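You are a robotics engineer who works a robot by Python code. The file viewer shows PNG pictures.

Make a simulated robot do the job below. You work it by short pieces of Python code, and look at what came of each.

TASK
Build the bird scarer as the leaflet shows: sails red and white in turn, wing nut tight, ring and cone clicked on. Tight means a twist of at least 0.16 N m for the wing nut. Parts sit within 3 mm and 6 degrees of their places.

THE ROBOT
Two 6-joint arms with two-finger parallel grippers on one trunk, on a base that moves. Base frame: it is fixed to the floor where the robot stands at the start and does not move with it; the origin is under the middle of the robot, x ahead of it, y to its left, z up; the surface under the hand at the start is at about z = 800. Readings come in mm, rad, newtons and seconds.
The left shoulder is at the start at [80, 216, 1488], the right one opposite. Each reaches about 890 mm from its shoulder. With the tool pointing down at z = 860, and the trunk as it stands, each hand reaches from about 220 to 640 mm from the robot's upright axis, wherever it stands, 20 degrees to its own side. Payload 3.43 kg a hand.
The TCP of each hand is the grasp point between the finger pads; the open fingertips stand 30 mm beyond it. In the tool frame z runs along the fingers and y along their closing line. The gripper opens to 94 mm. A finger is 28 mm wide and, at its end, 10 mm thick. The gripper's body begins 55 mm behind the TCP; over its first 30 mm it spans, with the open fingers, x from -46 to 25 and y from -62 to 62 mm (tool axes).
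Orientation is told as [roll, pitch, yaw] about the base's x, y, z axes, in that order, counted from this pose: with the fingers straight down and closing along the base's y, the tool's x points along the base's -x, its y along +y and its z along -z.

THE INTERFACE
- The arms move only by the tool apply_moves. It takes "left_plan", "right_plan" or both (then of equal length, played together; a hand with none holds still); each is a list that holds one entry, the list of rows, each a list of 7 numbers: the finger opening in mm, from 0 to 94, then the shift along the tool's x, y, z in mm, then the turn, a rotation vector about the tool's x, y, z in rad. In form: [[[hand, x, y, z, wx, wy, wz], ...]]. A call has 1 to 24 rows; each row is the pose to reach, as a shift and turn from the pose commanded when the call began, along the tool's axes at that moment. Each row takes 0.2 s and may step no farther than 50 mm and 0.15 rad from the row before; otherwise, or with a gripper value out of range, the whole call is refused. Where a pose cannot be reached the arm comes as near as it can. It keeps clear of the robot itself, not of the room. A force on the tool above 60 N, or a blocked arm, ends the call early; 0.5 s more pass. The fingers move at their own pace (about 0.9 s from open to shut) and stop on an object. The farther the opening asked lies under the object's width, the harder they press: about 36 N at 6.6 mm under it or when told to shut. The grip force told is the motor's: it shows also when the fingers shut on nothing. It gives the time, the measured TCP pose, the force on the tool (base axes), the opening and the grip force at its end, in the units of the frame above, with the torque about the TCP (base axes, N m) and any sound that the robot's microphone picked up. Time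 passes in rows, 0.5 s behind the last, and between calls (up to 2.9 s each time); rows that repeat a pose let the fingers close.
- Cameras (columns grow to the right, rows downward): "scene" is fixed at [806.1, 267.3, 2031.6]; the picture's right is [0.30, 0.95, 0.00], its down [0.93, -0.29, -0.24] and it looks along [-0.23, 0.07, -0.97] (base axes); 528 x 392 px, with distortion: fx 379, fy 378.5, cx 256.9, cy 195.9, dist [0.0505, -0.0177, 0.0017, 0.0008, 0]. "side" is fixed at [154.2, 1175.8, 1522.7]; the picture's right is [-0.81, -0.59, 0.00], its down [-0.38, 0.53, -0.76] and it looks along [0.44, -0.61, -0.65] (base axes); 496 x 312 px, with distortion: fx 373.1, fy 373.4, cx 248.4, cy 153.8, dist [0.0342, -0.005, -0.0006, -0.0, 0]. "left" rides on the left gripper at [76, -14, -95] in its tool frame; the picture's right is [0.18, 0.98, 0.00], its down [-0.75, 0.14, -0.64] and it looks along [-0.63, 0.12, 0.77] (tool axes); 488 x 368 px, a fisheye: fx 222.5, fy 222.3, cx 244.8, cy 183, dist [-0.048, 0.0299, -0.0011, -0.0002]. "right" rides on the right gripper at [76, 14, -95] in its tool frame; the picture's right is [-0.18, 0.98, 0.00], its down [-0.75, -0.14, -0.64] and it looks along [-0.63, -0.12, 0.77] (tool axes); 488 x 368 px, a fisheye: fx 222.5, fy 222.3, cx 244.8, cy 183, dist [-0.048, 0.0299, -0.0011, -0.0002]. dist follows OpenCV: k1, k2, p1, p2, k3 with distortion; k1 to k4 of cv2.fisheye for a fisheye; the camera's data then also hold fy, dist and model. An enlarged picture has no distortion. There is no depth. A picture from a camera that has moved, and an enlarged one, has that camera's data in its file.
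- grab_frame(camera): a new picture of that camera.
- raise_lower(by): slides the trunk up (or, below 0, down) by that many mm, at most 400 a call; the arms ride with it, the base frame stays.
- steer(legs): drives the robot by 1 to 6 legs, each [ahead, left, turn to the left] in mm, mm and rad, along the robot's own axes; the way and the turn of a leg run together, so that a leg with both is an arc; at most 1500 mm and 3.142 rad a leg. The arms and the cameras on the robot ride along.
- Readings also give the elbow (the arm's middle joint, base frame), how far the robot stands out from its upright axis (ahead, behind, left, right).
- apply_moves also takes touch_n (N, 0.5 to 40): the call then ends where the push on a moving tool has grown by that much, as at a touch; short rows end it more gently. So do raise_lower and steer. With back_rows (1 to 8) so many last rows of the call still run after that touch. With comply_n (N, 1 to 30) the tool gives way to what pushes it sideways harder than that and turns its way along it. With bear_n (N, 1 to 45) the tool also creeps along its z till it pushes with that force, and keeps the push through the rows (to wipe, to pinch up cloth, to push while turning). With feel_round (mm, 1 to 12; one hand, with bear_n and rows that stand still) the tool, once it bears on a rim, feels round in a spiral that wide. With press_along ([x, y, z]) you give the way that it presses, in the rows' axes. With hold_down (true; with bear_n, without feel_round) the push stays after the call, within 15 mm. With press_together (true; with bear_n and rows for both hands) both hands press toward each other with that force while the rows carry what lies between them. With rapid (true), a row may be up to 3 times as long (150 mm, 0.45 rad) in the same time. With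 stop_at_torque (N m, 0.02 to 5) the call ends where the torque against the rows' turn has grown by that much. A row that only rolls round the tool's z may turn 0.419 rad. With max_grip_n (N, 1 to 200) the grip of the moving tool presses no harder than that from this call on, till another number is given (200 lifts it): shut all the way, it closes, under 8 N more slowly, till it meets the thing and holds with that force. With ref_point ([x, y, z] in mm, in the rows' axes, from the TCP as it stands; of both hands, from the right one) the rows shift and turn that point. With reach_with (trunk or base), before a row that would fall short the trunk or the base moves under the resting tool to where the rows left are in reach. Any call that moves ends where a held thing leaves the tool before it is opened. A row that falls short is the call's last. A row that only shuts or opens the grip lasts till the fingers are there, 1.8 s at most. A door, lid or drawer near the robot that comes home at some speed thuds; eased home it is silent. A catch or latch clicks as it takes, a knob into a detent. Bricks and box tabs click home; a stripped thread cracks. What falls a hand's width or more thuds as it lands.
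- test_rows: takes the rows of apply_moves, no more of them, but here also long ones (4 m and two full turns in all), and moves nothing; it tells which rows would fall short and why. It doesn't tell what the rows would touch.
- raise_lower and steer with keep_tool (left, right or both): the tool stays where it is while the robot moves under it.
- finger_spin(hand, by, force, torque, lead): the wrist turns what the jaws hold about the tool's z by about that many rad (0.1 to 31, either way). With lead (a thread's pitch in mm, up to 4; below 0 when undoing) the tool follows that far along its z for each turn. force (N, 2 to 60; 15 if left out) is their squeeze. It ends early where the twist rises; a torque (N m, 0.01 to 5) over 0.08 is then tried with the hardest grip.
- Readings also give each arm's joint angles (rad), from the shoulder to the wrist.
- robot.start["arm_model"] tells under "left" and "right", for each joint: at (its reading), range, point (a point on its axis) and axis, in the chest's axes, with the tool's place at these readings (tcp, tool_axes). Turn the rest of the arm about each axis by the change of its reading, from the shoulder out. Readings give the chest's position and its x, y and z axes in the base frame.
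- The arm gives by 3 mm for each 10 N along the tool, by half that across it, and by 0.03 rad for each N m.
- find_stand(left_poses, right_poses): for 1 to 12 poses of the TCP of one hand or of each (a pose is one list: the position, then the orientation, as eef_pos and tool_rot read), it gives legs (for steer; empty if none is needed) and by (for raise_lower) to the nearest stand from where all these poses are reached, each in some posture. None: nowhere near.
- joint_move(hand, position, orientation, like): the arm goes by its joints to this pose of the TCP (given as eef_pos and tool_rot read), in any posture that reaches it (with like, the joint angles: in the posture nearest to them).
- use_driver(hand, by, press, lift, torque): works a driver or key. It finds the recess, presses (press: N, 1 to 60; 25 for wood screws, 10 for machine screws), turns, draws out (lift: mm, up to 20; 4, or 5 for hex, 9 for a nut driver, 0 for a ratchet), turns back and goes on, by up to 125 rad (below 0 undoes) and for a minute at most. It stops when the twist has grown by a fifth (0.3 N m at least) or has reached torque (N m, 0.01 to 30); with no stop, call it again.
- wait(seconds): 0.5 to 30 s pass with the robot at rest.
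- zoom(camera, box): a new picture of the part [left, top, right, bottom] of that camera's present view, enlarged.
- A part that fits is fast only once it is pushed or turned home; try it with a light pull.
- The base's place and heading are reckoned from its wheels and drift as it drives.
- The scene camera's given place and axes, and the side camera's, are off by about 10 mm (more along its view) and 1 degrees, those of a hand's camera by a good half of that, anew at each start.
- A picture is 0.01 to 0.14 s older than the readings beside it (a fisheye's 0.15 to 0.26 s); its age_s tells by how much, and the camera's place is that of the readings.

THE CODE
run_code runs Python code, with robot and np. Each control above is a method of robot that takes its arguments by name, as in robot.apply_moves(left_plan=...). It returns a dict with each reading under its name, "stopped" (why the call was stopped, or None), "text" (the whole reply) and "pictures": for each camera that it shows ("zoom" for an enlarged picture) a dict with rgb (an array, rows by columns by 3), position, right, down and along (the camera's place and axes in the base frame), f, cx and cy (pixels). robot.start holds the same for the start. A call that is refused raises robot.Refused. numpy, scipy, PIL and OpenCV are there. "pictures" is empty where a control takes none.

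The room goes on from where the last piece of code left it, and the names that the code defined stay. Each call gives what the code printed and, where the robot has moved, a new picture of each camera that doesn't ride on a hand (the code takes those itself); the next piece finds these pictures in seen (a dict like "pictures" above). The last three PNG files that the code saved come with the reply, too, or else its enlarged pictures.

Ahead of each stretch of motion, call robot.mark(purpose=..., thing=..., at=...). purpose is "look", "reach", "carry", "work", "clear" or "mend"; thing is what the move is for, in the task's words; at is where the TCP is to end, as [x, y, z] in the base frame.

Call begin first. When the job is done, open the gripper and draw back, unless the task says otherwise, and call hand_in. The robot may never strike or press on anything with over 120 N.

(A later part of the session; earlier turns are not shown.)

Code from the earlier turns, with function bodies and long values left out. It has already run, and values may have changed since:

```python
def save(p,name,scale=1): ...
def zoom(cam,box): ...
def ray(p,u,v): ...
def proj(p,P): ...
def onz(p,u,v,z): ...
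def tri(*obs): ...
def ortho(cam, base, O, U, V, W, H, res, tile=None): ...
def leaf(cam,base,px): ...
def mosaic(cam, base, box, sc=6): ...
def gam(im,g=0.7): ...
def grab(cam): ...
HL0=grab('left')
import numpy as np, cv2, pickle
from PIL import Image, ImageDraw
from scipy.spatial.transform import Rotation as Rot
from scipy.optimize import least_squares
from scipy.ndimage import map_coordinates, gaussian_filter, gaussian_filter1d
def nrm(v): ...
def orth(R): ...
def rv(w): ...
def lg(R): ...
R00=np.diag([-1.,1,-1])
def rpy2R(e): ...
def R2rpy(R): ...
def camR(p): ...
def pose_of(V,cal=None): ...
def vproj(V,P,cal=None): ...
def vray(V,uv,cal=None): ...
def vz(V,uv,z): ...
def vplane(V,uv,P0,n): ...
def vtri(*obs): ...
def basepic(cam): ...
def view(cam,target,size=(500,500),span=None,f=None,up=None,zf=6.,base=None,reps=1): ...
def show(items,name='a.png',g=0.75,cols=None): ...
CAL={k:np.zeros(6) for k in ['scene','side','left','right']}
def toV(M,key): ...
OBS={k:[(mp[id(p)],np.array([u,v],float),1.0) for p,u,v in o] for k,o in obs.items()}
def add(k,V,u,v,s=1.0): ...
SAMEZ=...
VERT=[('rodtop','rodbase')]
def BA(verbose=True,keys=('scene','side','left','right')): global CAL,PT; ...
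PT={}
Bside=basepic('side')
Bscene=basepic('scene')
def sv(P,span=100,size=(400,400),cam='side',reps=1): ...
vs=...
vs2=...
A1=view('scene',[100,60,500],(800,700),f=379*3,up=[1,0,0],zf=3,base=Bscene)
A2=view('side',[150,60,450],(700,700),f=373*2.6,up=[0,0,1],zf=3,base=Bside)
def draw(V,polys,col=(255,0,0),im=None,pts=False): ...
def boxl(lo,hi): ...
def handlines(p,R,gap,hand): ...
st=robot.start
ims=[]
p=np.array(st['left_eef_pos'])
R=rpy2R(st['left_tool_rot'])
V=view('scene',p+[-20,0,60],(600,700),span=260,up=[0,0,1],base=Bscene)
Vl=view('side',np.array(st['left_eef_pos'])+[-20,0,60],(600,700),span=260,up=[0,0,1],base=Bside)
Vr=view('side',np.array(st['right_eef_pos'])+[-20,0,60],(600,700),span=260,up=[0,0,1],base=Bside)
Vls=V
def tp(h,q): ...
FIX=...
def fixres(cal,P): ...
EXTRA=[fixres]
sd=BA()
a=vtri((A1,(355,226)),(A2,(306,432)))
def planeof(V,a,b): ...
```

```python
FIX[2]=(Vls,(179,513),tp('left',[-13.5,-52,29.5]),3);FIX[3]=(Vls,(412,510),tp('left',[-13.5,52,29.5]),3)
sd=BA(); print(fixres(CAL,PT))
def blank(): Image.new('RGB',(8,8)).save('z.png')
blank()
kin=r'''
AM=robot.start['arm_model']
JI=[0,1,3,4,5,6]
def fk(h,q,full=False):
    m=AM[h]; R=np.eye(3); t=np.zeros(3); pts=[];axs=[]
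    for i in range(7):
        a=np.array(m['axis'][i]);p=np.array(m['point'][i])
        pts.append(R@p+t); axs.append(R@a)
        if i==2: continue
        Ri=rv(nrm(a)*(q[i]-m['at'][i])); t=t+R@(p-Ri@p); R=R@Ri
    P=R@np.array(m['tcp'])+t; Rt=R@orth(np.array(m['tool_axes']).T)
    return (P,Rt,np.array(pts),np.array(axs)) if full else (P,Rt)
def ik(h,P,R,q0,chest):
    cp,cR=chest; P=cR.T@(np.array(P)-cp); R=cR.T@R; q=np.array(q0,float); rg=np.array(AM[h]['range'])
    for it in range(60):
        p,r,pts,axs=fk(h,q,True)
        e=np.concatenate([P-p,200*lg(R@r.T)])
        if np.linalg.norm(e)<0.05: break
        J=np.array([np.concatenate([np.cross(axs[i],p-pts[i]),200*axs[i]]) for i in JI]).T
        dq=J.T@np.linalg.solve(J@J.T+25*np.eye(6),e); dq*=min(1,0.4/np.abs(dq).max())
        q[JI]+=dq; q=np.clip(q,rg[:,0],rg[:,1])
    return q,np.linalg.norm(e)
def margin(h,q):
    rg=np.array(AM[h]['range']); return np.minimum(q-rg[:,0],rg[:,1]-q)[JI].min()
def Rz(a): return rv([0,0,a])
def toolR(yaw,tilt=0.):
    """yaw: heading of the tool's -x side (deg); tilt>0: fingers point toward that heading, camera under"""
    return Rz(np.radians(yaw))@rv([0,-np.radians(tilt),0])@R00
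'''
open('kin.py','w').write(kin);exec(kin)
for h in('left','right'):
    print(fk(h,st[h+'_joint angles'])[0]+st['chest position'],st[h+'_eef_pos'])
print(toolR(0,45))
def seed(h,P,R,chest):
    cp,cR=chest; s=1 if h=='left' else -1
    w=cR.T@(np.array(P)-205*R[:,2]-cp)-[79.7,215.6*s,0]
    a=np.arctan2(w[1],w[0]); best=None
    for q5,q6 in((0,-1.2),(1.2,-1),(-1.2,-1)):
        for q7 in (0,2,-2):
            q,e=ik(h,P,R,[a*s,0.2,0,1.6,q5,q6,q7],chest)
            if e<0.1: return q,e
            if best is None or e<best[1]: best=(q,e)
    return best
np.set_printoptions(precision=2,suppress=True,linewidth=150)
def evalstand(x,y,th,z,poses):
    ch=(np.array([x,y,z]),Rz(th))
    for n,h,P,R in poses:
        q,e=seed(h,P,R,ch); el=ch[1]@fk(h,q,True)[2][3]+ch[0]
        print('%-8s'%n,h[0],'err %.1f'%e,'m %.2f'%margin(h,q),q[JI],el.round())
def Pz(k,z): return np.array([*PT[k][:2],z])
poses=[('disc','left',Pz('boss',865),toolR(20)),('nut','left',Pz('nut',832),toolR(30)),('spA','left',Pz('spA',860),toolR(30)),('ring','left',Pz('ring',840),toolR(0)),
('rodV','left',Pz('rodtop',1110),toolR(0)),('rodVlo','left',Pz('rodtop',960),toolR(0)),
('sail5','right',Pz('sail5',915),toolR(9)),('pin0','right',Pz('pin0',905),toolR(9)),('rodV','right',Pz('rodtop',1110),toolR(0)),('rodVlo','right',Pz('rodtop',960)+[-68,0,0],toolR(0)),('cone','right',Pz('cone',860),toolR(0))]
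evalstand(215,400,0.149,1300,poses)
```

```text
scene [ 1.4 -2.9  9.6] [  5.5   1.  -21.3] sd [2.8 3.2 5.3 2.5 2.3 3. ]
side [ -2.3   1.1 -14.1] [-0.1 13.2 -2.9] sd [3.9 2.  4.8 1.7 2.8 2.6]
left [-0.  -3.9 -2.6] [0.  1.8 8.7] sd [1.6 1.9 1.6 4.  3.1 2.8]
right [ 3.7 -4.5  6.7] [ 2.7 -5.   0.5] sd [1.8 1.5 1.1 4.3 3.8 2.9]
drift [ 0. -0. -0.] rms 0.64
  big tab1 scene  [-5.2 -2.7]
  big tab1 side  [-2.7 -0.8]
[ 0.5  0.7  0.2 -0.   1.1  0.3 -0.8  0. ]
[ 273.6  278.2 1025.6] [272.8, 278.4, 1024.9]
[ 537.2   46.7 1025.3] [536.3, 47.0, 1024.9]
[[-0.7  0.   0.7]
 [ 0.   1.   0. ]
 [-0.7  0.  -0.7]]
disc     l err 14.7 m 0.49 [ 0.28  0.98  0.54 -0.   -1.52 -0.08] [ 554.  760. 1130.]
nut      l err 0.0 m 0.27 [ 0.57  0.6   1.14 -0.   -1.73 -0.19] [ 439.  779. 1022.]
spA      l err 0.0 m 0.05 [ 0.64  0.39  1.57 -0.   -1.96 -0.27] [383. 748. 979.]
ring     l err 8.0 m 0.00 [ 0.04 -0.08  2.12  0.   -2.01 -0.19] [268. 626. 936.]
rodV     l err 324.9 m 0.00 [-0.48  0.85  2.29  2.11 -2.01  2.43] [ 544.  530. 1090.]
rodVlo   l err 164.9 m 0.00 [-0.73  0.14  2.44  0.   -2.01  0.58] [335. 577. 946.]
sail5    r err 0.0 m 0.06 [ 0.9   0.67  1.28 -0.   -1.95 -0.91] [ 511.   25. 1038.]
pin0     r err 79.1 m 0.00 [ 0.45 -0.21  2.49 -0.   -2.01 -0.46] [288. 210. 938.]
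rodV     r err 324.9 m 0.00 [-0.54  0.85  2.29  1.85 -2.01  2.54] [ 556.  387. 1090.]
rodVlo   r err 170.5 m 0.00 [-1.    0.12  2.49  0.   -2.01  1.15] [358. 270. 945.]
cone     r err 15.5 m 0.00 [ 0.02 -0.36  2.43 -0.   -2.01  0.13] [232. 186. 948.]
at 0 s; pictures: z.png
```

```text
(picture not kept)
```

```python
print('legs',onz(HL0,712/2,195/2,0),onz(HL0,280/2,185/2,0))
def tpose(axis_xy,zc,yaw,tilt=45.):
    R=toolR(yaw,tilt); return np.array([axis_xy[0],axis_xy[1],zc])-R@np.array([14,0,30.]),R
rod=PT['rodtop']; print(rod,PT['rodbase'],PT['spB'],PT['bell'],PT['washer'],PT['blue'])
ZT=798.
poses=[('spB','left',*tpose(PT['spB'],ZT+12,-25)),('rodhi','left',*tpose(rod,1055,-50)),('rodlo','left',*tpose(rod,828,-50)),('bell','left',*tpose(PT['bell'],ZT+2,-10)),
('washer','left',*tpose(PT['washer'],ZT+3,-50)),('washer','left',*tpose(PT['washer'],ZT+3,-70)),('washer','left',*tpose(PT['washer'],ZT+3,-20)),
('blue','right',*tpose(PT['blue'],ZT+4,-5)),('bluehi','right',*tpose(PT['blue'],1000,-5)),('rodhi','right',*tpose(rod,1045,20)),('rodlo','right',*tpose(rod,872,20)),
('disc','left',Pz('boss',858),toolR(0)),('rodV','left',Pz('rodtop',1095),toolR(-50)),('rodVlo','left',Pz('rodtop',955),toolR(-50))]
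for z in(1488,1390):
    print(z);evalstand(180,660,-0.15,z,poses)
```

```text
legs [389.17 936.33   0.  ] [ 586.71 -251.37    0.  ]
[ 512.05  460.81 1028.81] [511.99 460.73 817.  ] [740.8  677.77 848.52] [611.63 842.62 826.76] [456.8  679.37 814.66] [600.04 278.85 824.93]
1488
spB      l err 0.0 m 1.17 [-0.21  0.02  1.22  0.12 -0.45 -0.16] [ 331.  846. 1126.]
rodhi    l err 0.0 m 0.45 [-1.02 -0.09  2.12 -0.21 -1.27  0.27] [ 293.  857. 1124.]
rodlo    l err 0.0 m 0.85 [-1.02 -0.08  1.38 -0.39 -0.57  0.54] [ 295.  853. 1124.]
bell     l err 0.0 m 0.75 [ 0.2  -0.4   1.55  0.41 -0.41 -0.54] [ 184.  856. 1140.]
washer   l err 0.0 m 0.57 [-0.61 -0.58  1.64  0.28 -0.29 -0.35] [ 169.  977. 1165.]
washer   l err 0.0 m 0.63 [-0.15 -0.52  1.61  0.92 -0.79 -1.49] [ 150.  905. 1155.]
washer   l err 0.0 m 0.59 [-1.27 -0.49  1.6  -0.91 -0.91  1.59] [ 271.  998. 1151.]
blue     r err 0.0 m 0.98 [ 0.43 -0.17  1.38  0.65 -0.59 -0.92] [ 207.  448. 1125.]
bluehi   r err 0.0 m 0.47 [ 0.43 -0.26  2.09  0.38 -1.14 -0.52] [ 180.  465. 1128.]
rodhi    r err 0.0 m 0.11 [ 0.04 -0.6   2.45  0.41 -1.18 -0.57] [  56.  468. 1168.]
rodlo    r err 0.0 m 0.60 [ 0.04 -0.55  1.88  0.59 -0.71 -0.88] [  71.  465. 1160.]
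disc     l err 28.5 m 0.46 [ 0.22  0.7   0.5   0.   -1.19 -0.07] [ 551.  880. 1234.]
rodV     l err 34.5 m 0.00 [-0.92  0.38  1.75  0.   -2.01  0.19] [ 372.  714. 1165.]
rodVlo   l err 0.0 m 0.29 [-0.92  0.29  1.43  0.   -1.71  0.19] [ 358.  741. 1151.]
1390
spB      l err 0.0 m 0.94 [-0.21 -0.07  1.63  0.07 -0.78 -0.1 ] [ 303.  857. 1026.]
rodhi    l err 0.0 m 0.25 [-1.02  0.05  2.31 -0.21 -1.6   0.2 ] [ 313.  809. 1030.]
rodlo    l err 0.0 m 0.81 [-1.02 -0.14  1.76 -0.27 -0.87  0.39] [ 286.  874. 1026.]
bell     l err 0.0 m 0.62 [ 0.2  -0.5   1.94  0.25 -0.68 -0.36] [ 148.  854. 1055.]
washer   l err 0.0 m 0.44 [-0.61 -0.71  2.03  0.15 -0.54 -0.21] [ 140. 1005. 1091.]
washer   l err 0.0 m 0.51 [-0.15 -0.64  2.01  0.75 -0.97 -1.23] [ 113.  917. 1077.]
washer   l err 0.0 m 0.55 [-1.27 -0.61  1.99 -0.78 -1.09  1.34] [ 266. 1035. 1071.]
blue     r err 0.0 m 0.79 [ 0.43 -0.25  1.78  0.46 -0.85 -0.67] [ 180.  465. 1030.]
bluehi   r err 0.0 m 0.23 [ 0.43 -0.16  2.34  0.34 -1.46 -0.4 ] [ 208.  447. 1027.]
rodhi    r err 71.5 m 0.00 [ 0.04 -0.48  2.57  0.37 -1.54 -0.42] [  94.  461. 1052.]
rodlo    r err 0.0 m 0.34 [ 0.04 -0.61  2.22  0.46 -0.96 -0.68] [  52.  469. 1072.]
disc     l err 0.0 m 0.54 [ 0.22  0.69  0.77  0.   -1.46 -0.07] [ 549.  880. 1134.]
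rodV     l err 124.7 m 0.00 [-0.92  0.54  1.9   0.   -2.01  0.19] [ 397.  669. 1099.]
rodVlo   l err 0.0 m 0.00 [-0.92  0.33  1.67  0.   -2.01  0.19] [ 365.  727. 1060.]
at 0 s; pictures: none, as the robot has not moved
```

```python
poses=[('spB','left',*tpose(PT['spB'],ZT+12,-10)),('rodhi','left',*tpose(rod,1075,-25)),('rodlo','left',*tpose(rod,828,-25)),('bell','left',*tpose(PT['bell'],ZT+2,5)),
('washer','left',*tpose(PT['washer'],ZT+3,-25)),('washer','left',*tpose(PT['washer'],ZT+3,-40)),
('blue','right',*tpose(PT['blue'],ZT+4,5)),('bluehi','right',*tpose(PT['blue'],1000,5)),('rodhi','right',*tpose(rod,1045,30)),('rodlo','right',*tpose(rod,872,30)),
('disc','left',*tpose(PT['boss'],828,10)),('dischi','left',*tpose(PT['boss'],1000,10))]
for x,y,th,z in[(150,530,0,1410),(160,540,-0.1,1420)]:
    print(x,y,th,z);evalstand(x,y,th,z,poses)
blank()
```

```text
150 530 0 1410
spB      l err 0.0 m 1.10 [-0.11  0.02  1.46  0.07 -0.71 -0.09] [ 275.  740. 1049.]
rodhi    l err 0.0 m 0.12 [-1.   -0.06  2.44 -0.39 -1.67  0.38] [ 238.  733. 1046.]
rodlo    l err 0.0 m 0.77 [-1.   -0.26  1.8  -0.5  -0.9   0.75] [ 199.  793. 1050.]
bell     l err 0.0 m 0.83 [ 0.35 -0.29  1.74  0.29 -0.7  -0.42] [ 165.  722. 1053.]
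washer   l err 0.0 m 0.45 [-0.   -0.7   1.96  0.56 -0.6  -0.79] [  24.  746. 1109.]
washer   l err 0.0 m 0.52 [ 0.31 -0.63  1.94  0.8  -0.99 -1.35] [  54.  690. 1096.]
blue     r err 0.0 m 0.78 [ 0.22 -0.35  1.79  0.34 -0.71 -0.49] [ 142.  334. 1057.]
bluehi   r err 0.0 m 0.18 [ 0.22 -0.31  2.39  0.23 -1.32 -0.28] [ 156.  331. 1054.]
rodhi    r err 28.6 m 0.00 [-0.44 -0.43  2.57  0.06 -1.41 -0.07] [ 123.  264. 1066.]
rodlo    r err 0.0 m 0.44 [-0.44 -0.54  2.13  0.09 -0.8  -0.12] [  88.  248. 1081.]
disc     l err 0.0 m 0.91 [ 0.26  0.44  0.94  0.11 -0.61 -0.16] [ 412.  795. 1099.]
dischi   l err 0.0 m 0.85 [ 0.26  0.43  1.51  0.07 -1.16 -0.09] [ 408.  794. 1096.]
160 540 -0.1 1420
spB      l err 0.0 m 1.05 [-0.03 -0.06  1.52  0.05 -0.68 -0.08] [ 278.  744. 1056.]
rodhi    l err 0.0 m 0.10 [-1.01 -0.12  2.47 -0.46 -1.67  0.46] [ 257.  754. 1056.]
rodlo    l err 0.0 m 0.77 [-1.01 -0.29  1.8  -0.58 -0.93  0.89] [ 230.  808. 1063.]
bell     l err 0.0 m 0.79 [ 0.5  -0.36  1.76  0.36 -0.67 -0.51] [ 174.  710. 1068.]
washer   l err 0.0 m 0.39 [ 0.08 -0.77  1.94  0.62 -0.52 -0.85] [  36.  751. 1133.]
washer   l err 0.0 m 0.46 [ 0.51 -0.7   1.92  0.85 -1.01 -1.5 ] [  74.  665. 1118.]
blue     r err 0.0 m 0.84 [ 0.13 -0.31  1.73  0.35 -0.69 -0.5 ] [ 144.  334. 1064.]
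bluehi   r err 0.0 m 0.23 [ 0.13 -0.28  2.34  0.23 -1.3  -0.29] [ 153.  332. 1062.]
rodhi    r err 7.0 m 0.00 [-0.49 -0.41  2.57  0.1  -1.39 -0.11] [ 114.  275. 1074.]
rodlo    r err 0.0 m 0.49 [-0.49 -0.51  2.08  0.13 -0.79 -0.19] [  83.  262. 1086.]
disc     l err 0.0 m 1.04 [ 0.38  0.34  1.07  0.13 -0.63 -0.18] [ 411.  790. 1091.]
dischi   l err 0.0 m 0.83 [ 0.38  0.34  1.62  0.08 -1.18 -0.11] [ 410.  789. 1091.]
at 0 s; pictures: z.png
```

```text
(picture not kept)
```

```python
for x,y,th,z in[(130,520,0,1450)]:
    print(x,y,th,z);evalstand(x,y,th,z,poses)
mot=r'''
from scipy.interpolate import CubicSpline
from scipy.spatial.transform import Slerp
def drift_of(k,cal=None):
    return np.zeros(3) if k==0 else (cal if cal is not None else CAL)['d%d'%k]
def toW(p,R,k=None,cal=None):
    k=STAND if k is None else k
    d=drift_of(k,cal); c=SC[k]; Z=rv([0,0,d[2]])
    return Z@(np.array(p,float)-c)+c+[d[0],d[1],0], Z@R
def fromW(p):
    d=drift_of(STAND); c=SC[STAND]
    return rv([0,0,-d[2]])@(np.array(p,float)-c-[d[0],d[1],0])+c
def pose_of(V,cal=None):
    c=(cal if cal is not None else CAL)[V['key']]
    R=V['R0']@rv(c[3:6])@V['Rv']; t=V['p0']+V['R0']@c[:3]
    if V['key'] in('left','right'):
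        k=0 if V.get('pre') else V.get('stand',STAND)
        t,R=toW(t,R,k,cal)
    return R,t
def upd(r):
    global LAST
    LAST=r; return r
def cur(h,r=None):
    r=LAST if r is None else r
    return toW(r[h+'_eef_pos'],rpy2R(r[h+'_tool_rot']))
def chest():
    return toW(LAST['chest position'],np.array(LAST['chest axes']).T)
def rep(r,hands=('left','right')):
    for h in hands:
        p,R=cur(h,r)
        print(h,p.round(2),'rpy',np.degrees(R2rpy(R)).round(2),'gap',r[h+'_finger_gap'],'grip',r[h+'_gripper_force'],'F',r[h+'_wrist_force'],'T',r[h+'_ft_torque'])
    known=set(robot.start.keys())
    ex={k:v for k,v in r.items() if k not in known}
    print('t',r['time_s'],'stopped',r['stopped'],'chest z',r['chest position'][2],ex if ex else '')
def mark(purpose,thing,at): robot.mark(purpose=purpose,thing=thing,at=[float(round(v,1)) for v in fromW(at)])
def ease(s,a=0.3,b=0.3):
    t=np.linspace(0,1,1001); v=np.minimum(1,np.minimum((t+.01)/max(a,1e-3),(1.01-t)/max(b,1e-3))); c=np.concatenate([[0],np.cumsum((v[1:]+v[:-1])/2)]); return np.interp(s,t,c/c[-1])
def dense(p0,R0,g0,wps,blend=40.):
    """wps: list of (pos,R or None,grip or None[,blend]); corners rounded; None = interpolate"""
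    P=[np.array(p0,float)]+[np.array(w[0],float) for w in wps]
    pts=[P[0]]; knots=[0]
    for i in range(1,len(P)):
        if i<len(P)-1:
            bl=wps[i-1][3] if len(wps[i-1])>3 else blend
            a=P[i-1]-P[i];b=P[i+1]-P[i];la=np.linalg.norm(a);lb=np.linalg.norm(b)
            A=P[i]+a/max(la,1e-6)*min(bl,la*(0.5 if i>1 else 0.9));B=P[i]+b/max(lb,1e-6)*min(bl,lb*(0.5 if i<len(P)-2 else 0.9))
            pts+=list(np.linspace(pts[-1],A,30)[1:])
            t=np.linspace(0,1,31)[1:,None]; knots.append(len(pts)+14)
            pts+=list((1-t)**2*A+2*t*(1-t)*P[i]+t*t*B)
        else:
            pts+=list(np.linspace(pts[-1],P[i],30)[1:]); knots.append(len(pts)-1)
    pts=np.array(pts); s=np.concatenate([[0],np.cumsum(np.linalg.norm(np.diff(pts,axis=0),axis=1)+1e-4)])
    Rk=[(0.,R0)]+[(s[k],w[1]) for k,w in zip(knots[1:],wps) if w[1] is not None]
    if Rk[-1][0]<s[-1]: Rk.append((s[-1],Rk[-1][1]))
    Rs=Slerp([a for a,b in Rk],Rot.from_matrix([b for a,b in Rk]))(s)
    gk=[(0.,g0)]+[(s[k],w[2]) for k,w in zip(knots[1:],wps) if len(w)>2 and w[2] is not None]
    g=np.interp(s,[a for a,b in gk],[b for a,b in gk])
    return pts,Rs,g
def cost(pts,Rs,vmax,wmax):
    dl=np.linalg.norm(np.diff(pts,axis=0),axis=1)/vmax; da=(Rs[:-1].inv()*Rs[1:]).magnitude()/wmax
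    return np.concatenate([[0],np.cumsum(np.maximum(dl,da)+1e-7)])
def sample(dn,n,vmax,wmax,a=.3,b=.3):
    pts,Rs,g=dn; c=cost(pts,Rs,vmax,wmax); u=ease(np.arange(1,n+1)/n,a,b)*c[-1]
    Rq=Slerp(c,Rs)(np.clip(u,0,c[-1])).as_matrix()
    return [(np.array([np.interp(x,c,pts[:,j]) for j in range(3)]),Rq[i],float(np.interp(x,c,g))) for i,x in enumerate(u)]
def torows(h,seq):
    p0,R0=cur(h)
    return [[float(np.clip(g,0,94))]+[float(v) for v in R0.T@(p-p0)]+[float(v) for v in lg(R0.T@R)] for p,R,g in seq]
def plan(d,vmax=44.,wmax=.135,n=None,a=.3,b=.3,blend=40.):
    dn={h:dense(*cur(h),GRIP[h],w,blend) for h,w in d.items()}
    need=max(cost(x[0],x[1],vmax,wmax)[-1] for x in dn.values())
    if n is None:
        n=max(2,int(np.ceil(need/(1-(a+b)/2))))
        while n>24 and a>0.06:
            a*=.8;b*=.8;n=int(np.ceil(need/(1-(a+b)/2)))
    return {h:sample(x,n,vmax,wmax,a,b) for h,x in dn.items()}
def handpts(h,gap):
    s=-1 if h=='left' else 1; out=[]
    def bx(lo,hi,st=7):
        g=[np.linspace(l,u,max(2,int(np.ceil((u-l)/st))+1)) for l,u in zip(lo,hi)]
        X=np.stack(np.meshgrid(*g),-1).reshape(-1,3)
        return X[((X==np.array(lo))|(X==np.array(hi))).any(1)]
    f=[bx([-14,gap/2,5],[14,gap/2+10,30],5),bx([-14,gap/2,-55],[14,gap/2+15,5],5)]
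    fing=np.vstack(f+[x*[1,-1,1] for x in f])
    body=np.vstack([bx([-25,-53,-110],[25,53,-55]),bx([-46,-18,-110],[-25,18,-65]),bx([-36,-36,-245],[36,36,-110],10),bx([70,s*15-17,-130],[106,s*15+17,-95])])
    return fing,body
def sdf(o,X):
    if o[0]=='cyl':
        _,c,r,z0,z1=o; a=np.hypot(X[:,0]-c[0],X[:,1]-c[1])-r; b=np.maximum(z0-X[:,2],X[:,2]-z1); D=np.stack([a,b],1)
    else:
        _,c,yaw,hf,z0,z1=o; Y=(X[:,:2]-c[:2])@rv([0,0,yaw])[:2,:2]
        D=np.column_stack([np.abs(Y)-hf,np.maximum(z0-X[:,2],X[:,2]-z1)])
    return np.linalg.norm(np.maximum(D,0),axis=1)+np.minimum(D.max(1),0)
def cylpts(r,z0,z1,c=(0,0)):
    a=np.linspace(0,2*np.pi,max(12,int(r)),endpoint=False)
    return np.array([[c[0]+r*np.cos(t),c[1]+r*np.sin(t),z] for t in a for z in np.linspace(z0,z1,max(2,int((z1-z0)/6)+1))])
def check(pl,skip=(),lim=15):
    for h,seq in pl.items():
        q=np.array(LAST[h+'_joint angles']);ch=chest();mm=9;me=0;dq=0;best={}
        pp,Rp=cur(h)
        for i,(p,R,g) in enumerate(seq):
            q2,e=ik(h,p,R,q,ch);dq=max(dq,np.abs(q2-q).max());q=q2;mm=min(mm,margin(h,q));me=max(me,e)
            fing,body=handpts(h,HELD[h]['gap'] if HELD.get(h) and g<HELD[h]['gap'] else g)
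            parts={'fing':fing,'body':body}
            if HELD.get(h): parts['held']=HELD[h]['pts']
            J=fk(h,q,True)[2]@ch[1].T+ch[0]; arm=np.linspace(J[3],J[5],12)
            for t in(.25,.5,.75,1):
                pt=pp+(p-pp)*t;Rt=Rp@rv(t*lg(Rp.T@R))
                for nm,X in parts.items():
                    Xw=X@Rt.T+pt
                    for k,o in OBST.items():
                        if k in skip: continue
                        dmin=sdf(o,Xw).min()
                        if dmin<best.get((nm,k),(lim,))[0]: best[(nm,k)]=(dmin,i)
            for k,o in OBST.items():
                dmin=sdf(o,arm).min()-55
                if dmin<best.get(('arm',k),(lim,))[0]: best[('arm',k)]=(dmin,i)
            pp,Rp=p,R
        print(h,'rows',len(seq),'ik err %.1f margin %.2f maxdq %.2f'%(me,mm,dq),'q',q[JI].round(2),'| near:',', '.join('%s-%s %.1f@%d'%(a,b,v[0],v[1]) for (a,b),v in best.items()))
def run(pl,quiet=False,**kw):
    n=len(next(iter(pl.values())))
    if n>24:
        k=(n+1)//2 if n<=48 else 24
        r=run({h:s[:k] for h,s in pl.items()},True,**kw)
        if r['stopped']: rep(r); return r
        return run({h:s[k:] for h,s in pl.items()},quiet,**kw)
    args={h+'_plan':[torows(h,s)] for h,s in pl.items()}
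    r=upd(robot.apply_moves(**args,**kw))
    for h,s in pl.items():
        GRIP[h]=s[-1][2]
        if not quiet:
            p,R=cur(h); print(h,'miss',(p-s[-1][0]).round(2),'rot',np.degrees(lg(R@s[-1][1].T)).round(2))
    if not quiet: rep(r,pl.keys())
    return r
def test(pl):
    print(robot.test_rows(**{h+'_plan':[torows(h,s[:24])] for h,s in pl.items()})['text'])
_view=view
def view(cam,target,*a,**k):
    V=_view(cam,target,*a,**k); V['stand']=STAND
    if cam in('left','right'): V['tool']=(np.array(LAST[cam+'_eef_pos']),rpy2R(LAST[cam+'_tool_rot']))
    return V
'''
open('mot.py','w').write(mot);exec(mot)
STAND=0;SC={0:np.zeros(3)};LAST=robot.start;GRIP={'left':94.,'right':94.};HELD={}
def build_obst():
    ya=np.arctan2(*(PT['sail0']-PT['sail5'])[[1,0]])-np.pi/2
    O={'table':('box',np.array([800.,400]),ya,np.array([360,900]),700,ZT),
    'base':('cyl',PT['rodbase'],66,ZT,PT['rodbase'][2]),'rod':('cyl',PT['rodtop'],5,ZT,PT['rodtop'][2]),
    'spA':('cyl',PT['spA'],12,ZT,ZT+50),'spB':('cyl',PT['spB'],12,ZT,ZT+50),'bell':('cyl',PT['bell'],46,ZT,ZT+28),'washer':('cyl',PT['washer'],19,ZT,ZT+16),
    'ring':('cyl',PT['ring'],42,ZT,ZT+20),'disc':('cyl',PT['boss'],86,ZT,ZT+23),'boss':('cyl',PT['boss'],12,ZT,ZT+49),'nut':('cyl',PT['nut'],25,ZT,ZT+14),'blue':('cyl',PT['blue'],12,ZT,ZT+26),'cone':('cyl',PT['cone'],20,ZT,PT['cone'][2]),
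    'pins':('box',(PT['pin0']+PT['pin5'])/2,ya,np.array([17,150]),ZT,PT['pin0'][2]),
    'sails':('box',(PT['sail0']+PT['sail5'])/2+[22,12,0],ya,np.array([50,215]),ZT,PT['sail0'][2])}
    for i in range(5):
        O['leaf%d'%i]=('box',np.array([836.,505])+(40+28*i)*np.array([np.cos(ya),np.sin(ya)]),ya,np.array([40,215]),ZT,ZT+55*(i+1))
    return O
ZT=799.;OBST=build_obst()
pb,Rb=tpose(PT['blue'],ZT+4,5)
pre=pb+[-45,-4,160]
tgt=pre-[130,520,-38]
pl=plan({'right':[(tgt,Rb,60)]});check(pl);test(pl);print(tgt)
blank()
```

```text
130 520 0 1450
spB      l err 0.0 m 1.19 [-0.08  0.11  1.23  0.12 -0.56 -0.17] [ 287.  729. 1094.]
rodhi    l err 0.0 m 0.21 [-0.91 -0.13  2.36 -0.33 -1.51  0.37] [ 203.  744. 1086.]
rodlo    l err 0.0 m 0.92 [-0.91 -0.23  1.64 -0.49 -0.76  0.73] [ 182.  771. 1089.]
bell     l err 0.0 m 0.95 [ 0.36 -0.2   1.53  0.35 -0.59 -0.49] [ 176.  723. 1088.]
washer   l err 0.0 m 0.55 [ 0.09 -0.6   1.79  0.7  -0.59 -1.  ] [  36.  719. 1131.]
washer   l err 0.0 m 0.62 [ 0.33 -0.53  1.76  0.84 -0.95 -1.44] [  66.  686. 1119.]
blue     r err 0.0 m 0.88 [ 0.16 -0.27  1.6   0.33 -0.58 -0.46] [ 149.  314. 1091.]
bluehi   r err 0.0 m 0.32 [ 0.16 -0.3   2.25  0.19 -1.19 -0.25] [ 140.  316. 1093.]
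rodhi    r err 0.0 m 0.09 [-0.44 -0.42  2.48  0.06 -1.28 -0.08] [ 107.  256. 1104.]
rodlo    r err 0.0 m 0.61 [-0.44 -0.46  1.96  0.09 -0.71 -0.13] [  93.  249. 1110.]
disc     l err 0.0 m 0.33 [ 0.27  0.69  0.37  0.25 -0.28 -0.31] [ 458.  805. 1193.]
dischi   l err 0.0 m 1.00 [ 0.27  0.47  1.31  0.08 -1.   -0.11] [ 400.  789. 1144.]
right rows 11 ik err 0.0 margin 0.19 maxdq 0.17 q [ 0.22 -0.45  2.24  0.25 -1.04 -0.36] | near: 
every row is in reach
[ 413.77 -246.14 1032.11]
at 0 s; pictures: scene, side, z.png
```

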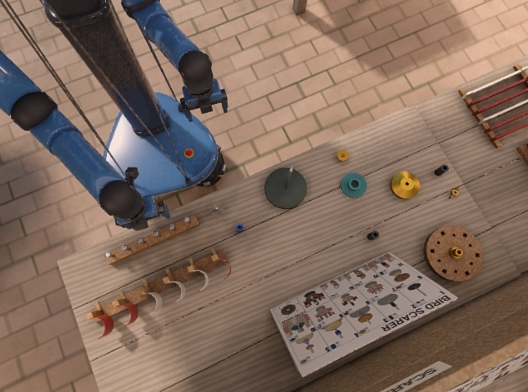

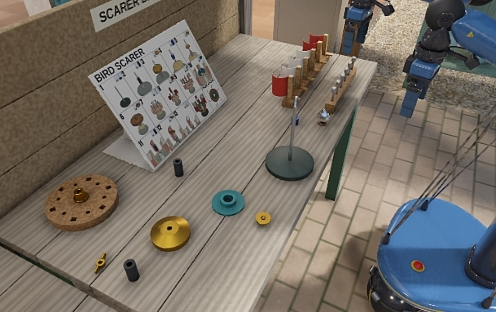

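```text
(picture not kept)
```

```python
pl=plan({'right':[(np.array([398,-255,1035.]),toolR(35,45),60)]});check(pl)
mark('reach','blue spacer',[398,-255,1035])
r=run(pl)
VR1=view('right',[600,20,860],(1200,700),f=900,zf=4,up=[0,0,1])
mark('reach','black spacer',[403,798,1025])
r=upd(robot.steer(legs=[[130,520,0]])); print(r['text'])
show([VR1],'a.png')
```

```text
right rows 11 ik err 0.0 margin 0.19 maxdq 0.28 q [ 0.55 -0.33  2.16  0.71 -1.48 -1.1 ] | near: 
right miss [5.3 4.5 0.6] rot [-0.14  0.77 -0.42]
right [ 403.3 -250.5 1035.6] rpy [  0.46 -44.29  34.26] gap 60.0 grip 0.1 F [0.0, 0.0, 0.0] T [0.0, -0.02, -0.03]
t 2.7 stopped None chest z 1488.3 {'right hand out of reach, approached as far as the arm can': "row 11 (row 11: the arm would meet the robot's body; short by 6.0 mm and 0.017 rad)", "right joints allow a turn about the tool's z of": [0.0, -1.92]}
time_s: 6.1
left_eef_pos: [409.3, 814.6, 1024.5]
left_tool_rot: [0.0, -0.001, -0.009]
left_wrist_force: [-0.2, -0.4, 0.1]
left_ft_torque: [0.02, -0.02, 0.03]
left_finger_gap: 94.1
left_gripper_force: 0.1
left_joint angles: [0.314, -0.391, 0.0, 2.367, 0.0, -1.976, -0.314]
left_elbow: [117.7, 725.2, 1137.7]
right_eef_pos: [535.8, 284.1, 1035.6]
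right_tool_rot: [0.009, -0.771, 0.587]
right_wrist_force: [0.5, 0.8, -0.5]
right_ft_torque: [0.04, 0.0, 0.0]
right_finger_gap: 60.0
right_gripper_force: 0.2
right_joint angles: [0.515, -0.321, 0.0, 2.166, 0.682, -1.473, -1.051]
right_elbow: [145.1, 362.8, 1136.1]
trunk travel left (down, up): [-819.0, 21.0]
robot x, y, heading: [137.6, 538.0, -0.009]
stands out: [451.0, 373.0, 344.0, 397.0]
chest position: [135.6, 536.7, 1486.3]
chest axes: [[1.0, -0.0083, 0.0], [0.0083, 1.0, 0.0016], [0.0, -0.0016, 1.0]]
at 6 s; pictures: scene, side, a.png
```

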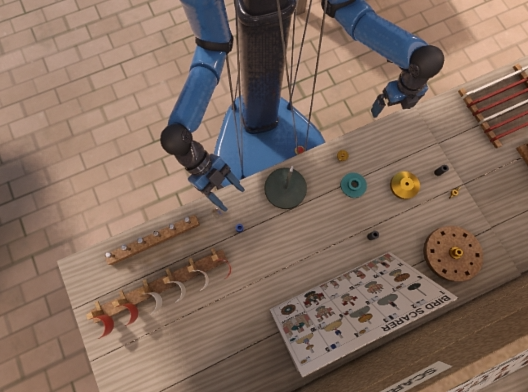

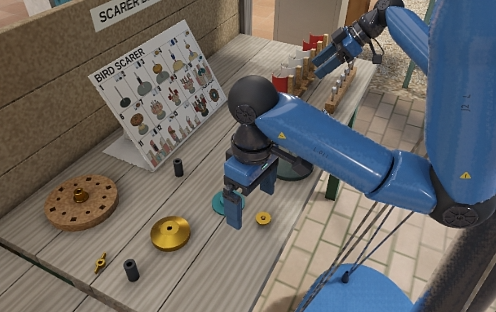

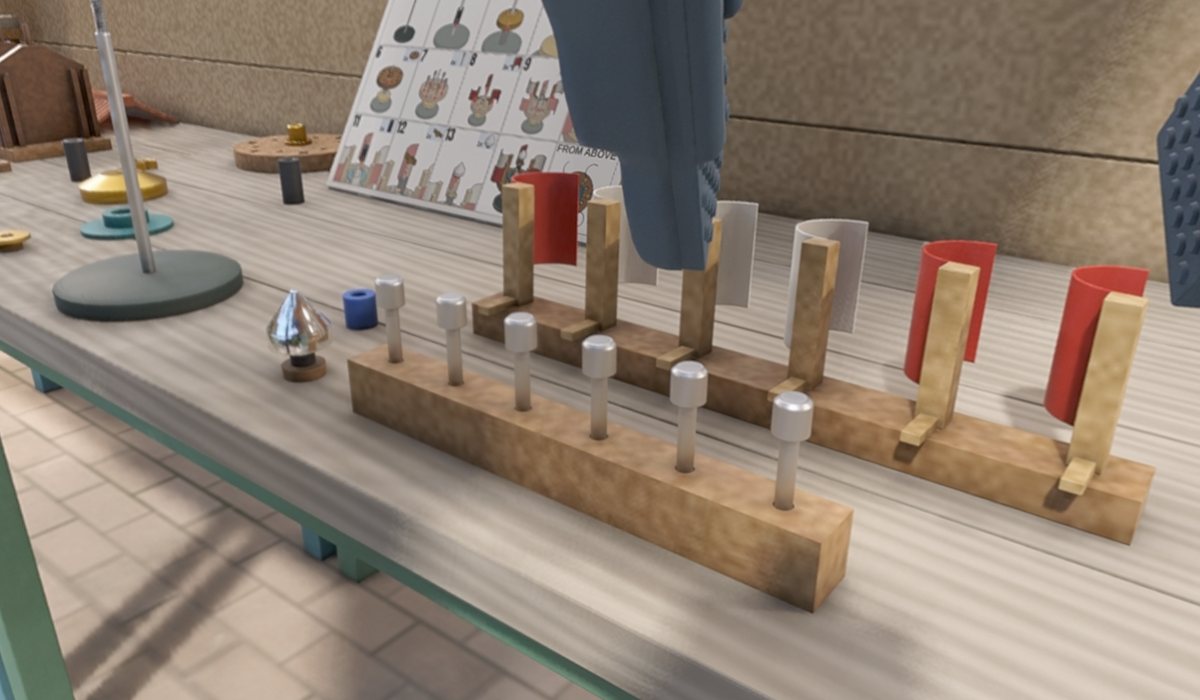

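```python
STAND=1;SC[1]=np.array([500.,500,0]);CAL['d1']=np.zeros(3)
for i,uv in enumerate([(389.5,280),(451.5,296),(520.5,316),(600,339),(690,366),(793.5,397.5)]): add('pin%d'%i,VR1,*uv,1.5)
add('cone',VR1,294,291.5,1.5);add('blue',VR1,360,294.5);add('sail0',VR1,518,186,1.5);add('sail3',VR1,821,242,1.5);add('sail4',VR1,959,265.5,1.5);add('sail5',VR1,1126,297.5,1.5)
add('spB',VR1,289,159.5,1.5);add('boss',VR1,296,125,1.5);add('spA',VR1,74,140.5,1.5);add('leafBL',VR1,328,187,1.5)
VL2=view('left',[610,830,810],(1100,800),f=800,zf=4,up=[1,0,0])
VR2=view('right',[600,430,900],(900,800),f=700,zf=4,up=[0,0,1])
show([VL2],'a.png');show([VR2],'b.png')
```

```text
at 6 s; pictures: a.png, b.png
```

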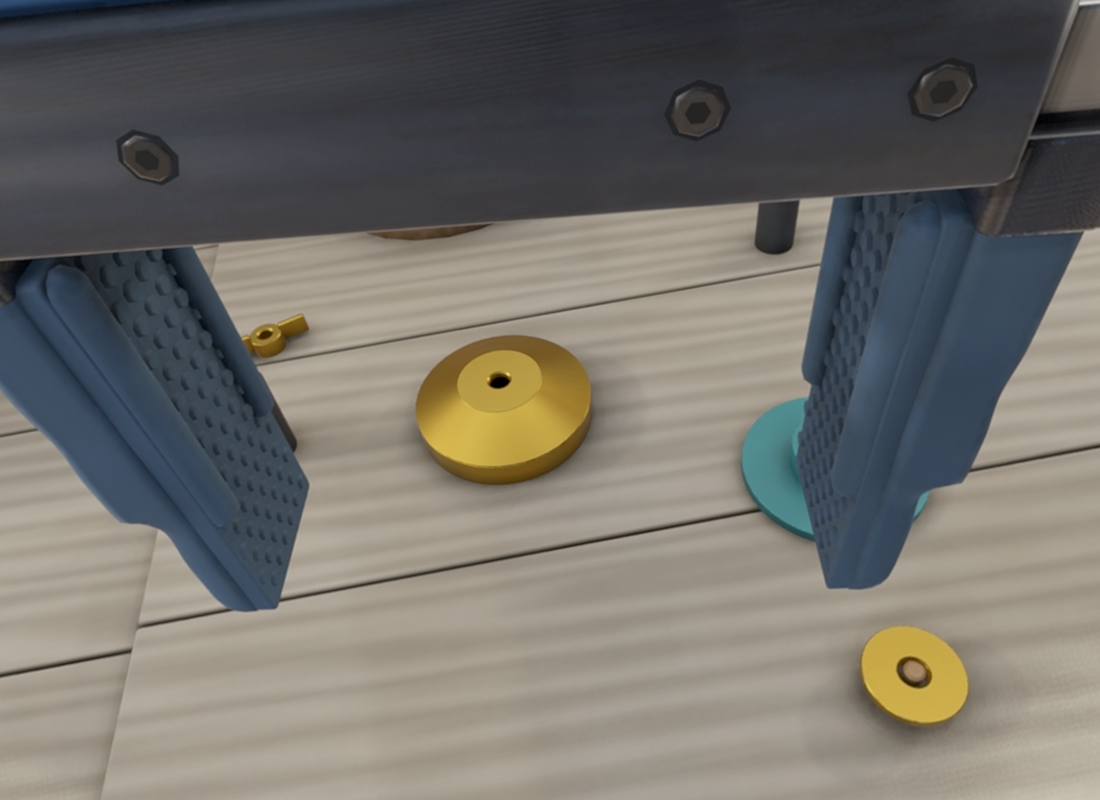

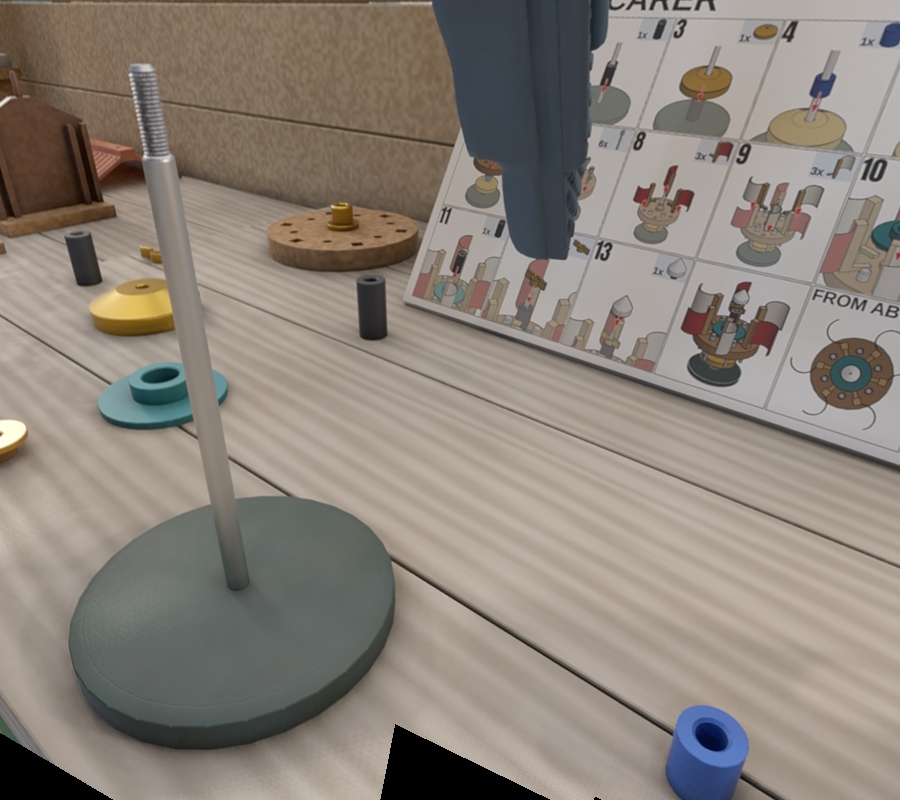

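```python
ba=r'''
def BA(verbose=True,keys=('scene','side','left','right')):
    global CAL,PT
    dks=sorted(k for k in CAL if k[0]=='d' and k!='drift'); ks_=list(keys)+dks
    names=[k for k in OBS if len(OBS[k])>1]
    X0=np.array([PT[k] if k in PT else (vtri(*[(V,uv) for V,uv,s in OBS[k]])[0]) for k in names])
    off=np.cumsum([0]+[len(CAL[k]) for k in ks_]); nc=off[-1]
    x0=np.concatenate([CAL[k] for k in ks_]+[X0.ravel()])
    def unpack(x):
        cal=dict(CAL)
        for i,k in enumerate(ks_): cal[k]=x[off[i]:off[i+1]]
        return cal,dict(zip(names,x[nc:].reshape(-1,3)))
    byV={}
    for k in names:
        for V,uv,s in OBS[k]: byV.setdefault(id(V),[V,[],[],[]]); e=byV[id(V)]; e[1].append(k);e[2].append(uv);e[3].append(s)
    def res(x,det=False):
        cal,P=unpack(x); r=[]; D_=[]
        for V,ks,uvs,ss in byV.values():
            e=(vproj(V,[P[k] for k in ks],cal)-np.array(uvs))/np.array(ss)[:,None]; r.append(e.ravel())
            if det: D_+= [(k,V['key'],V.get('name',''),ee) for k,ee in zip(ks,e)]
        for k in keys:
            sg=np.array([7,7,12,.012,.012,.012]) if k in('scene','side') else np.array([4,4,4,.007,.007,.007])
            r.append(cal[k]/sg)
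        for k in dks: r.append(cal[k]/[30,30,.05])
        for g in SAMEZ:
            z=np.array([P[k][2] for k in g]); r.append((z-z.mean())/0.3)
        for a,b in VERT: r.append((P[a]-P[b])[:2]/0.5)
        for V,uv,X,s,k in FIX: r.append((vproj(V,toW(X,np.eye(3),k,cal)[0],cal)[0]-uv)/s)
        for fn in EXTRA: r.append(np.ravel(fn(cal,P)))
        return D_ if det else np.concatenate(r)
    sc=np.concatenate([[1,1,1,.001,.001,.001] if k in keys else [1,1,.001] for k in ks_]+[np.ones(X0.size)])
    sol=least_squares(res,x0,x_scale=sc,loss='soft_l1',f_scale=2.,max_nfev=25)
    CAL,PT2=unpack(sol.x); PT.update(PT2)
    cov=np.linalg.pinv((sol.jac*sc).T@(sol.jac*sc)); sd=np.sqrt(np.diag(cov))
    if verbose:
        for i,k in enumerate(ks_): print(k,(CAL[k]/sc[off[i]:off[i+1]]).round(2),'sd',sd[off[i]:off[i+1]].round(1))
        print('rms',np.sqrt(np.mean(sol.fun**2)).round(2))
        for k,c,n,e in res(sol.x,True):
            if np.abs(e).max()>2.5: print('  big',k,c,n,e.round(1))
    return dict(zip(names,sd[nc:].reshape(-1,3)))
def circ(C,r,n=72,a0=0,a1=360):
    a=np.radians(np.linspace(a0,a1,n)); return np.array(C)+r*np.stack([np.cos(a),np.sin(a),0*a],1)
def fitcirc(V,C,r,win=5.,uv=None,arc=None,fixr=False,its=3):
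    """fit a level circle at height C[2]; returns centre, radius, pixel of centre, rms px, inliers"""
    C=np.array(C,float)
    if uv is not None: C=vz(V,uv,C[2])
    im=np.stack([gaussian_filter(V['rgb'][...,c].astype(float)**.6,0.8) for c in range(3)],-1)
    a=np.radians(np.linspace(0,360,120,endpoint=False) if arc is None else np.linspace(arc[0],arc[1],90))
    dirs=np.stack([np.cos(a),np.sin(a),0*a],1); tg=np.stack([-np.sin(a),np.cos(a),0*a],1)
    for it in range(its):
        q=vproj(V,C+r*dirs); t=vproj(V,C+r*dirs+.05*tg)-q; t/=np.linalg.norm(t,axis=1)[:,None]; n=np.stack([t[:,1],-t[:,0]],1)
        s=np.arange(-win-1,win+1.01,.25); X=q[:,None]+n[:,None]*s[None,:,None]
        pr=np.stack([map_coordinates(im[...,c],[X[...,1],X[...,0]],order=1,mode='nearest') for c in range(3)],-1)
        g=np.linalg.norm(gaussian_filter1d(pr,2,axis=1,order=1),axis=2); g[:,:4]=0;g[:,-4:]=0
        j=(g*np.exp(-(s/win)**2/2)).argmax(1); wv=g[np.arange(len(a)),j]; E=q+n*s[j][:,None]
        w=np.sqrt(np.minimum(1,wv/np.percentile(wv,60)))
        def rs(x):
            qq=vproj(V,np.array([x[0],x[1],C[2]])+(r if fixr else x[2])*dirs); return w*((qq-E)*n).sum(1)
        so=least_squares(rs,[C[0],C[1],r],loss='cauchy',f_scale=.6); C[:2]=so.x[:2]; r=r if fixr else so.x[2]
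        win=max(2.,win*.6)
    inl=np.abs(so.fun)<1
    return C,r,vproj(V,C)[0],float(np.sqrt(np.mean(so.fun[inl]**2))),float(inl.mean())
'''
open('ba.py','w').write(ba);exec(ba)
FIX=[f+(0,) for f in FIX];EXTRA=[]
for k,uv in dict(bell=(499.5,380.5),washer=(914.5,673),nut=(265,334)).items(): add(k,VL2,*uv)
for k,uv in dict(rodtop=(141.5,67),rodbase=(238,584),blue=(711,736),spB=(371,279),spA=(78,233.5),bell=(141,286),ring=(158,375.5),boss=(342,205),leafBL=(404,302)).items(): add(k,VR2,*uv,1.2)
OBS.pop('tab1');SAMEZ.pop()
for n in 'vS1 vS2 vD1 vD2 VR0 VL0 VL0b VR1 VL2 VR2'.split(): globals()[n]['name']=n
sd=BA()
RAD=dict(bell=22,washer=19,ring=21,spA=12,spB=12,blue=12,boss=11.3,**{'pin%d'%i:6 for i in range(6)},**{'rd%d'%i:4.5 for i in range(6)})
for k in RAD:
    out=[]
    for j,(V,uv,s) in enumerate(OBS[k]):
        c,r_,q,e,inl=fitcirc(V,PT[k],RAD[k],win=3,uv=uv)
        ok=inl>.8 and abs(r_-RAD[k])<.7 and np.abs(q-uv).max()<2
        out.append('%s r%.2f %s %.2f%s'%(V['name'],r_,(q-uv).round(1),inl,'' if ok else ' X'))
        if ok: OBS[k][j]=(V,q,0.5)
    if k[:2]!='rd': print(k,' | '.join(out))
sd=BA()
for k in ['rodtop','rodbase','spB','spA','bell','blue','washer','ring','boss','sail5']: print(k,PT[k],sd[k])
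blank()
```

```text
scene [  0.05  -2.27  15.17   7.32   2.37 -25.2 ] sd [2.  2.8 2.1 2.4 1.7 1.5]
side [  4.5    2.02 -10.03   1.33   8.37  -3.34] sd [2.4 1.5 2.1 1.4 1.6 1.6]
left [-1.38 -2.55 -1.6   0.98  6.8   6.73] sd [1.3 1.7 1.1 3.5 1.9 1.7]
right [ 6.56 -5.94  6.45 -2.89 -4.23 -3.68] sd [0.9 0.8 0.8 1.6 1.5 1.2]
d1 [ -0.65 -13.96   1.07] sd [0.9 0.8 1.4]
rms 0.54
bell vS1 r21.47 [-0.4  0. ] 1.00 | vD1 r21.46 [-0.3 -0.8] 0.94 | VL0 r21.57 [1.2 0.5] 0.98 | VL2 r21.66 [-0.6 -0.6] 1.00 | VR2 r21.42 [0.8 0.1] 1.00
washer vS1 r18.65 [-0.6  0.7] 1.00 | vD1 r18.74 [-0.7  1.3] 0.95 | VL0 r18.89 [-1.2 -2.5] 0.98 X | VL2 r18.53 [-1.2 -0.8] 1.00
ring vS1 r20.67 [ 0.  -0.5] 1.00 | vD1 r20.71 [-1.1 -0. ] 1.00 | VR2 r20.70 [ 1.8 -0.6] 0.97
spA vS1 r11.86 [ 0.9 -0.7] 0.93 | vD1 r11.90 [-0.7 -0.3] 0.96 | VL0 r11.88 [-0.3  0.3] 0.95 | VR1 r13.86 [-0.6 -1.1] 0.93 X | VR2 r11.31 [-0.4  0.7] 0.91
spB vS1 r11.87 [-0.1 -0.2] 0.94 | vD1 r11.90 [-1.3 -1.1] 0.94 | VR1 r18.50 [-1.6 -1.5] 0.82 X | VR2 r11.81 [-0.6  0.5] 0.81
blue vS2 r11.87 [-0.4 -0.9] 1.00 | vD2 r11.79 [ 0.2 -1.1] 0.97 | VR0 r11.87 [-0.5  1.5] 0.98 | VL0b r11.85 [-0.8  0.9] 0.98 | VR1 r11.51 [-1.6 -0.2] 0.99 | VR2 r11.82 [ 0.7 -1.5] 1.00
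boss vS1 r10.73 [-0.  -0.1] 1.00 | vD1 r11.93 [-0.5  0.3] 0.97 | VR1 r7.24 [-1.7  2.4] 0.96 X | VR2 r11.47 [-0.9  1.1] 0.89
pin0 vS2 r5.74 [ 0.1 -0.8] 0.83 | vD2 r5.79 [ 0.7 -2.2] 1.00 X | VR0 r5.98 [2.3 1.8] 0.96 X | VR1 r4.67 [2.8 1.8] 0.82 X
pin1 vS2 r6.57 [ 2.  -0.7] 0.67 X | vD2 r5.80 [ 0.4 -1.4] 1.00 | VR0 r5.90 [1.2 2.4] 0.88 X | VR1 r6.48 [-2.3  1.1] 0.88 X
pin2 vS2 r5.52 [-0.  -0.6] 0.88 | vD2 r5.78 [ 0.8 -2.2] 1.00 X | VR0 r5.90 [0.2 3.1] 0.90 X | VR1 r6.88 [-1.1  0.7] 0.93 X
pin3 vS2 r5.60 [-1.5  0.2] 0.92 | vD2 r5.85 [ 0.9 -1.8] 1.00 | VR0 r5.84 [0.1 2.8] 0.87 X | VR1 r6.50 [-1.3  0.7] 0.98
pin4 vS2 r6.98 [ 0.7 -0.2] 0.93 X | vD2 r5.80 [ 0.9 -2.4] 1.00 X | VR0 r6.20 [0.1 0.4] 0.97 | VR1 r6.29 [-0.8  0.2] 1.00
pin5 vS2 r5.79 [-2.4 -1.2] 0.95 X | vD2 r7.74 [1.5 1. ] 0.92 X | VR0 r6.24 [-1.4  0.6] 0.93 | VR1 r6.21 [ 0.5 -0.1] 0.94
scene [  0.44  -2.87  15.54   6.31   1.65 -23.98] sd [1.7 2.2 1.8 1.8 1.4 1.4]
side [ 3.85  1.1  -8.95  0.61  9.32 -2.99] sd [2.1 1.4 1.7 1.2 1.4 1.3]
left [-1.92 -1.96 -0.78  2.8   6.44  7.78] sd [1.  1.3 0.8 2.6 1.3 1.4]
right [ 5.76 -6.28  6.67 -2.95 -4.44 -4.07] sd [0.8 0.7 0.6 1.4 1.4 1. ]
d1 [ -1.08 -14.34  -0.13] sd [0.8 0.6 1. ]
rms 0.64
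rodtop [ 511.07  459.77 1028.08] [0.77 0.78 0.7 ]
rodbase [511.   459.99 818.32] [0.74 0.8  0.77]
spB [738.18 676.42 850.74] [1.1  0.88 0.8 ]
spA [595.99 964.32 850.63] [1.38 1.23 0.81]
bell [608.82 839.94 829.04] [1.22 1.06 0.78]
blue [598.97 279.1  826.15] [0.52 0.66 0.64]
washer [455.52 677.57 815.41] [0.96 0.98 0.76]
ring [561.29 681.06 819.91] [0.99 0.92 0.73]
boss [856.26 899.38 849.83] [1.5  1.1  0.96]
sail5 [ 735.39 -182.23  910.04] [0.55 1.02 0.76]
at 6 s; pictures: z.png
```

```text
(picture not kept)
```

```python
ba=ba.replace("ks_=list(keys)+dks","tks=sorted(TPRI); ks_=list(keys)+dks+tks").replace("        for g in SAMEZ:","        for k in tks: r.append((cal[k]-TPRI[k][0])/TPRI[k][1])\n        for V,uv,k,sx,sy,gap,s in TOBS:\n            tp_,tR=toW(*V['tool'],V['stand'],cal); X=cal[k]*[sx,sy,1]+[0,sy*gap/2,0]\n            e=(vproj(V,tp_+tR@X,cal)[0]-uv)/s; r.append(e)\n            if det: D_.append((k,V['key'],V.get('name',''),e))\n        for g in SAMEZ:").replace("if k in keys else [1,1,.001] for","if k in keys else ([1,1,.001] if k in dks else [1,1,1]) for")
open('ba.py','w').write(ba);exec(ba)
def toolview(h,q=(5,0,-5),size=(1200,800),f=750,zf=4):
    p,R=cur(h); return view(h,p+R@np.array(q,float),size,f=f,zf=zf,up=-R[:,0])
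TL=toolview('left');TR=toolview('right');TL['name']='TL';TR['name']='TR'
show([TL],'a.png',g=.6);show([TR],'b.png',g=.6)
```

```text
at 6 s; pictures: a.png, b.png
```

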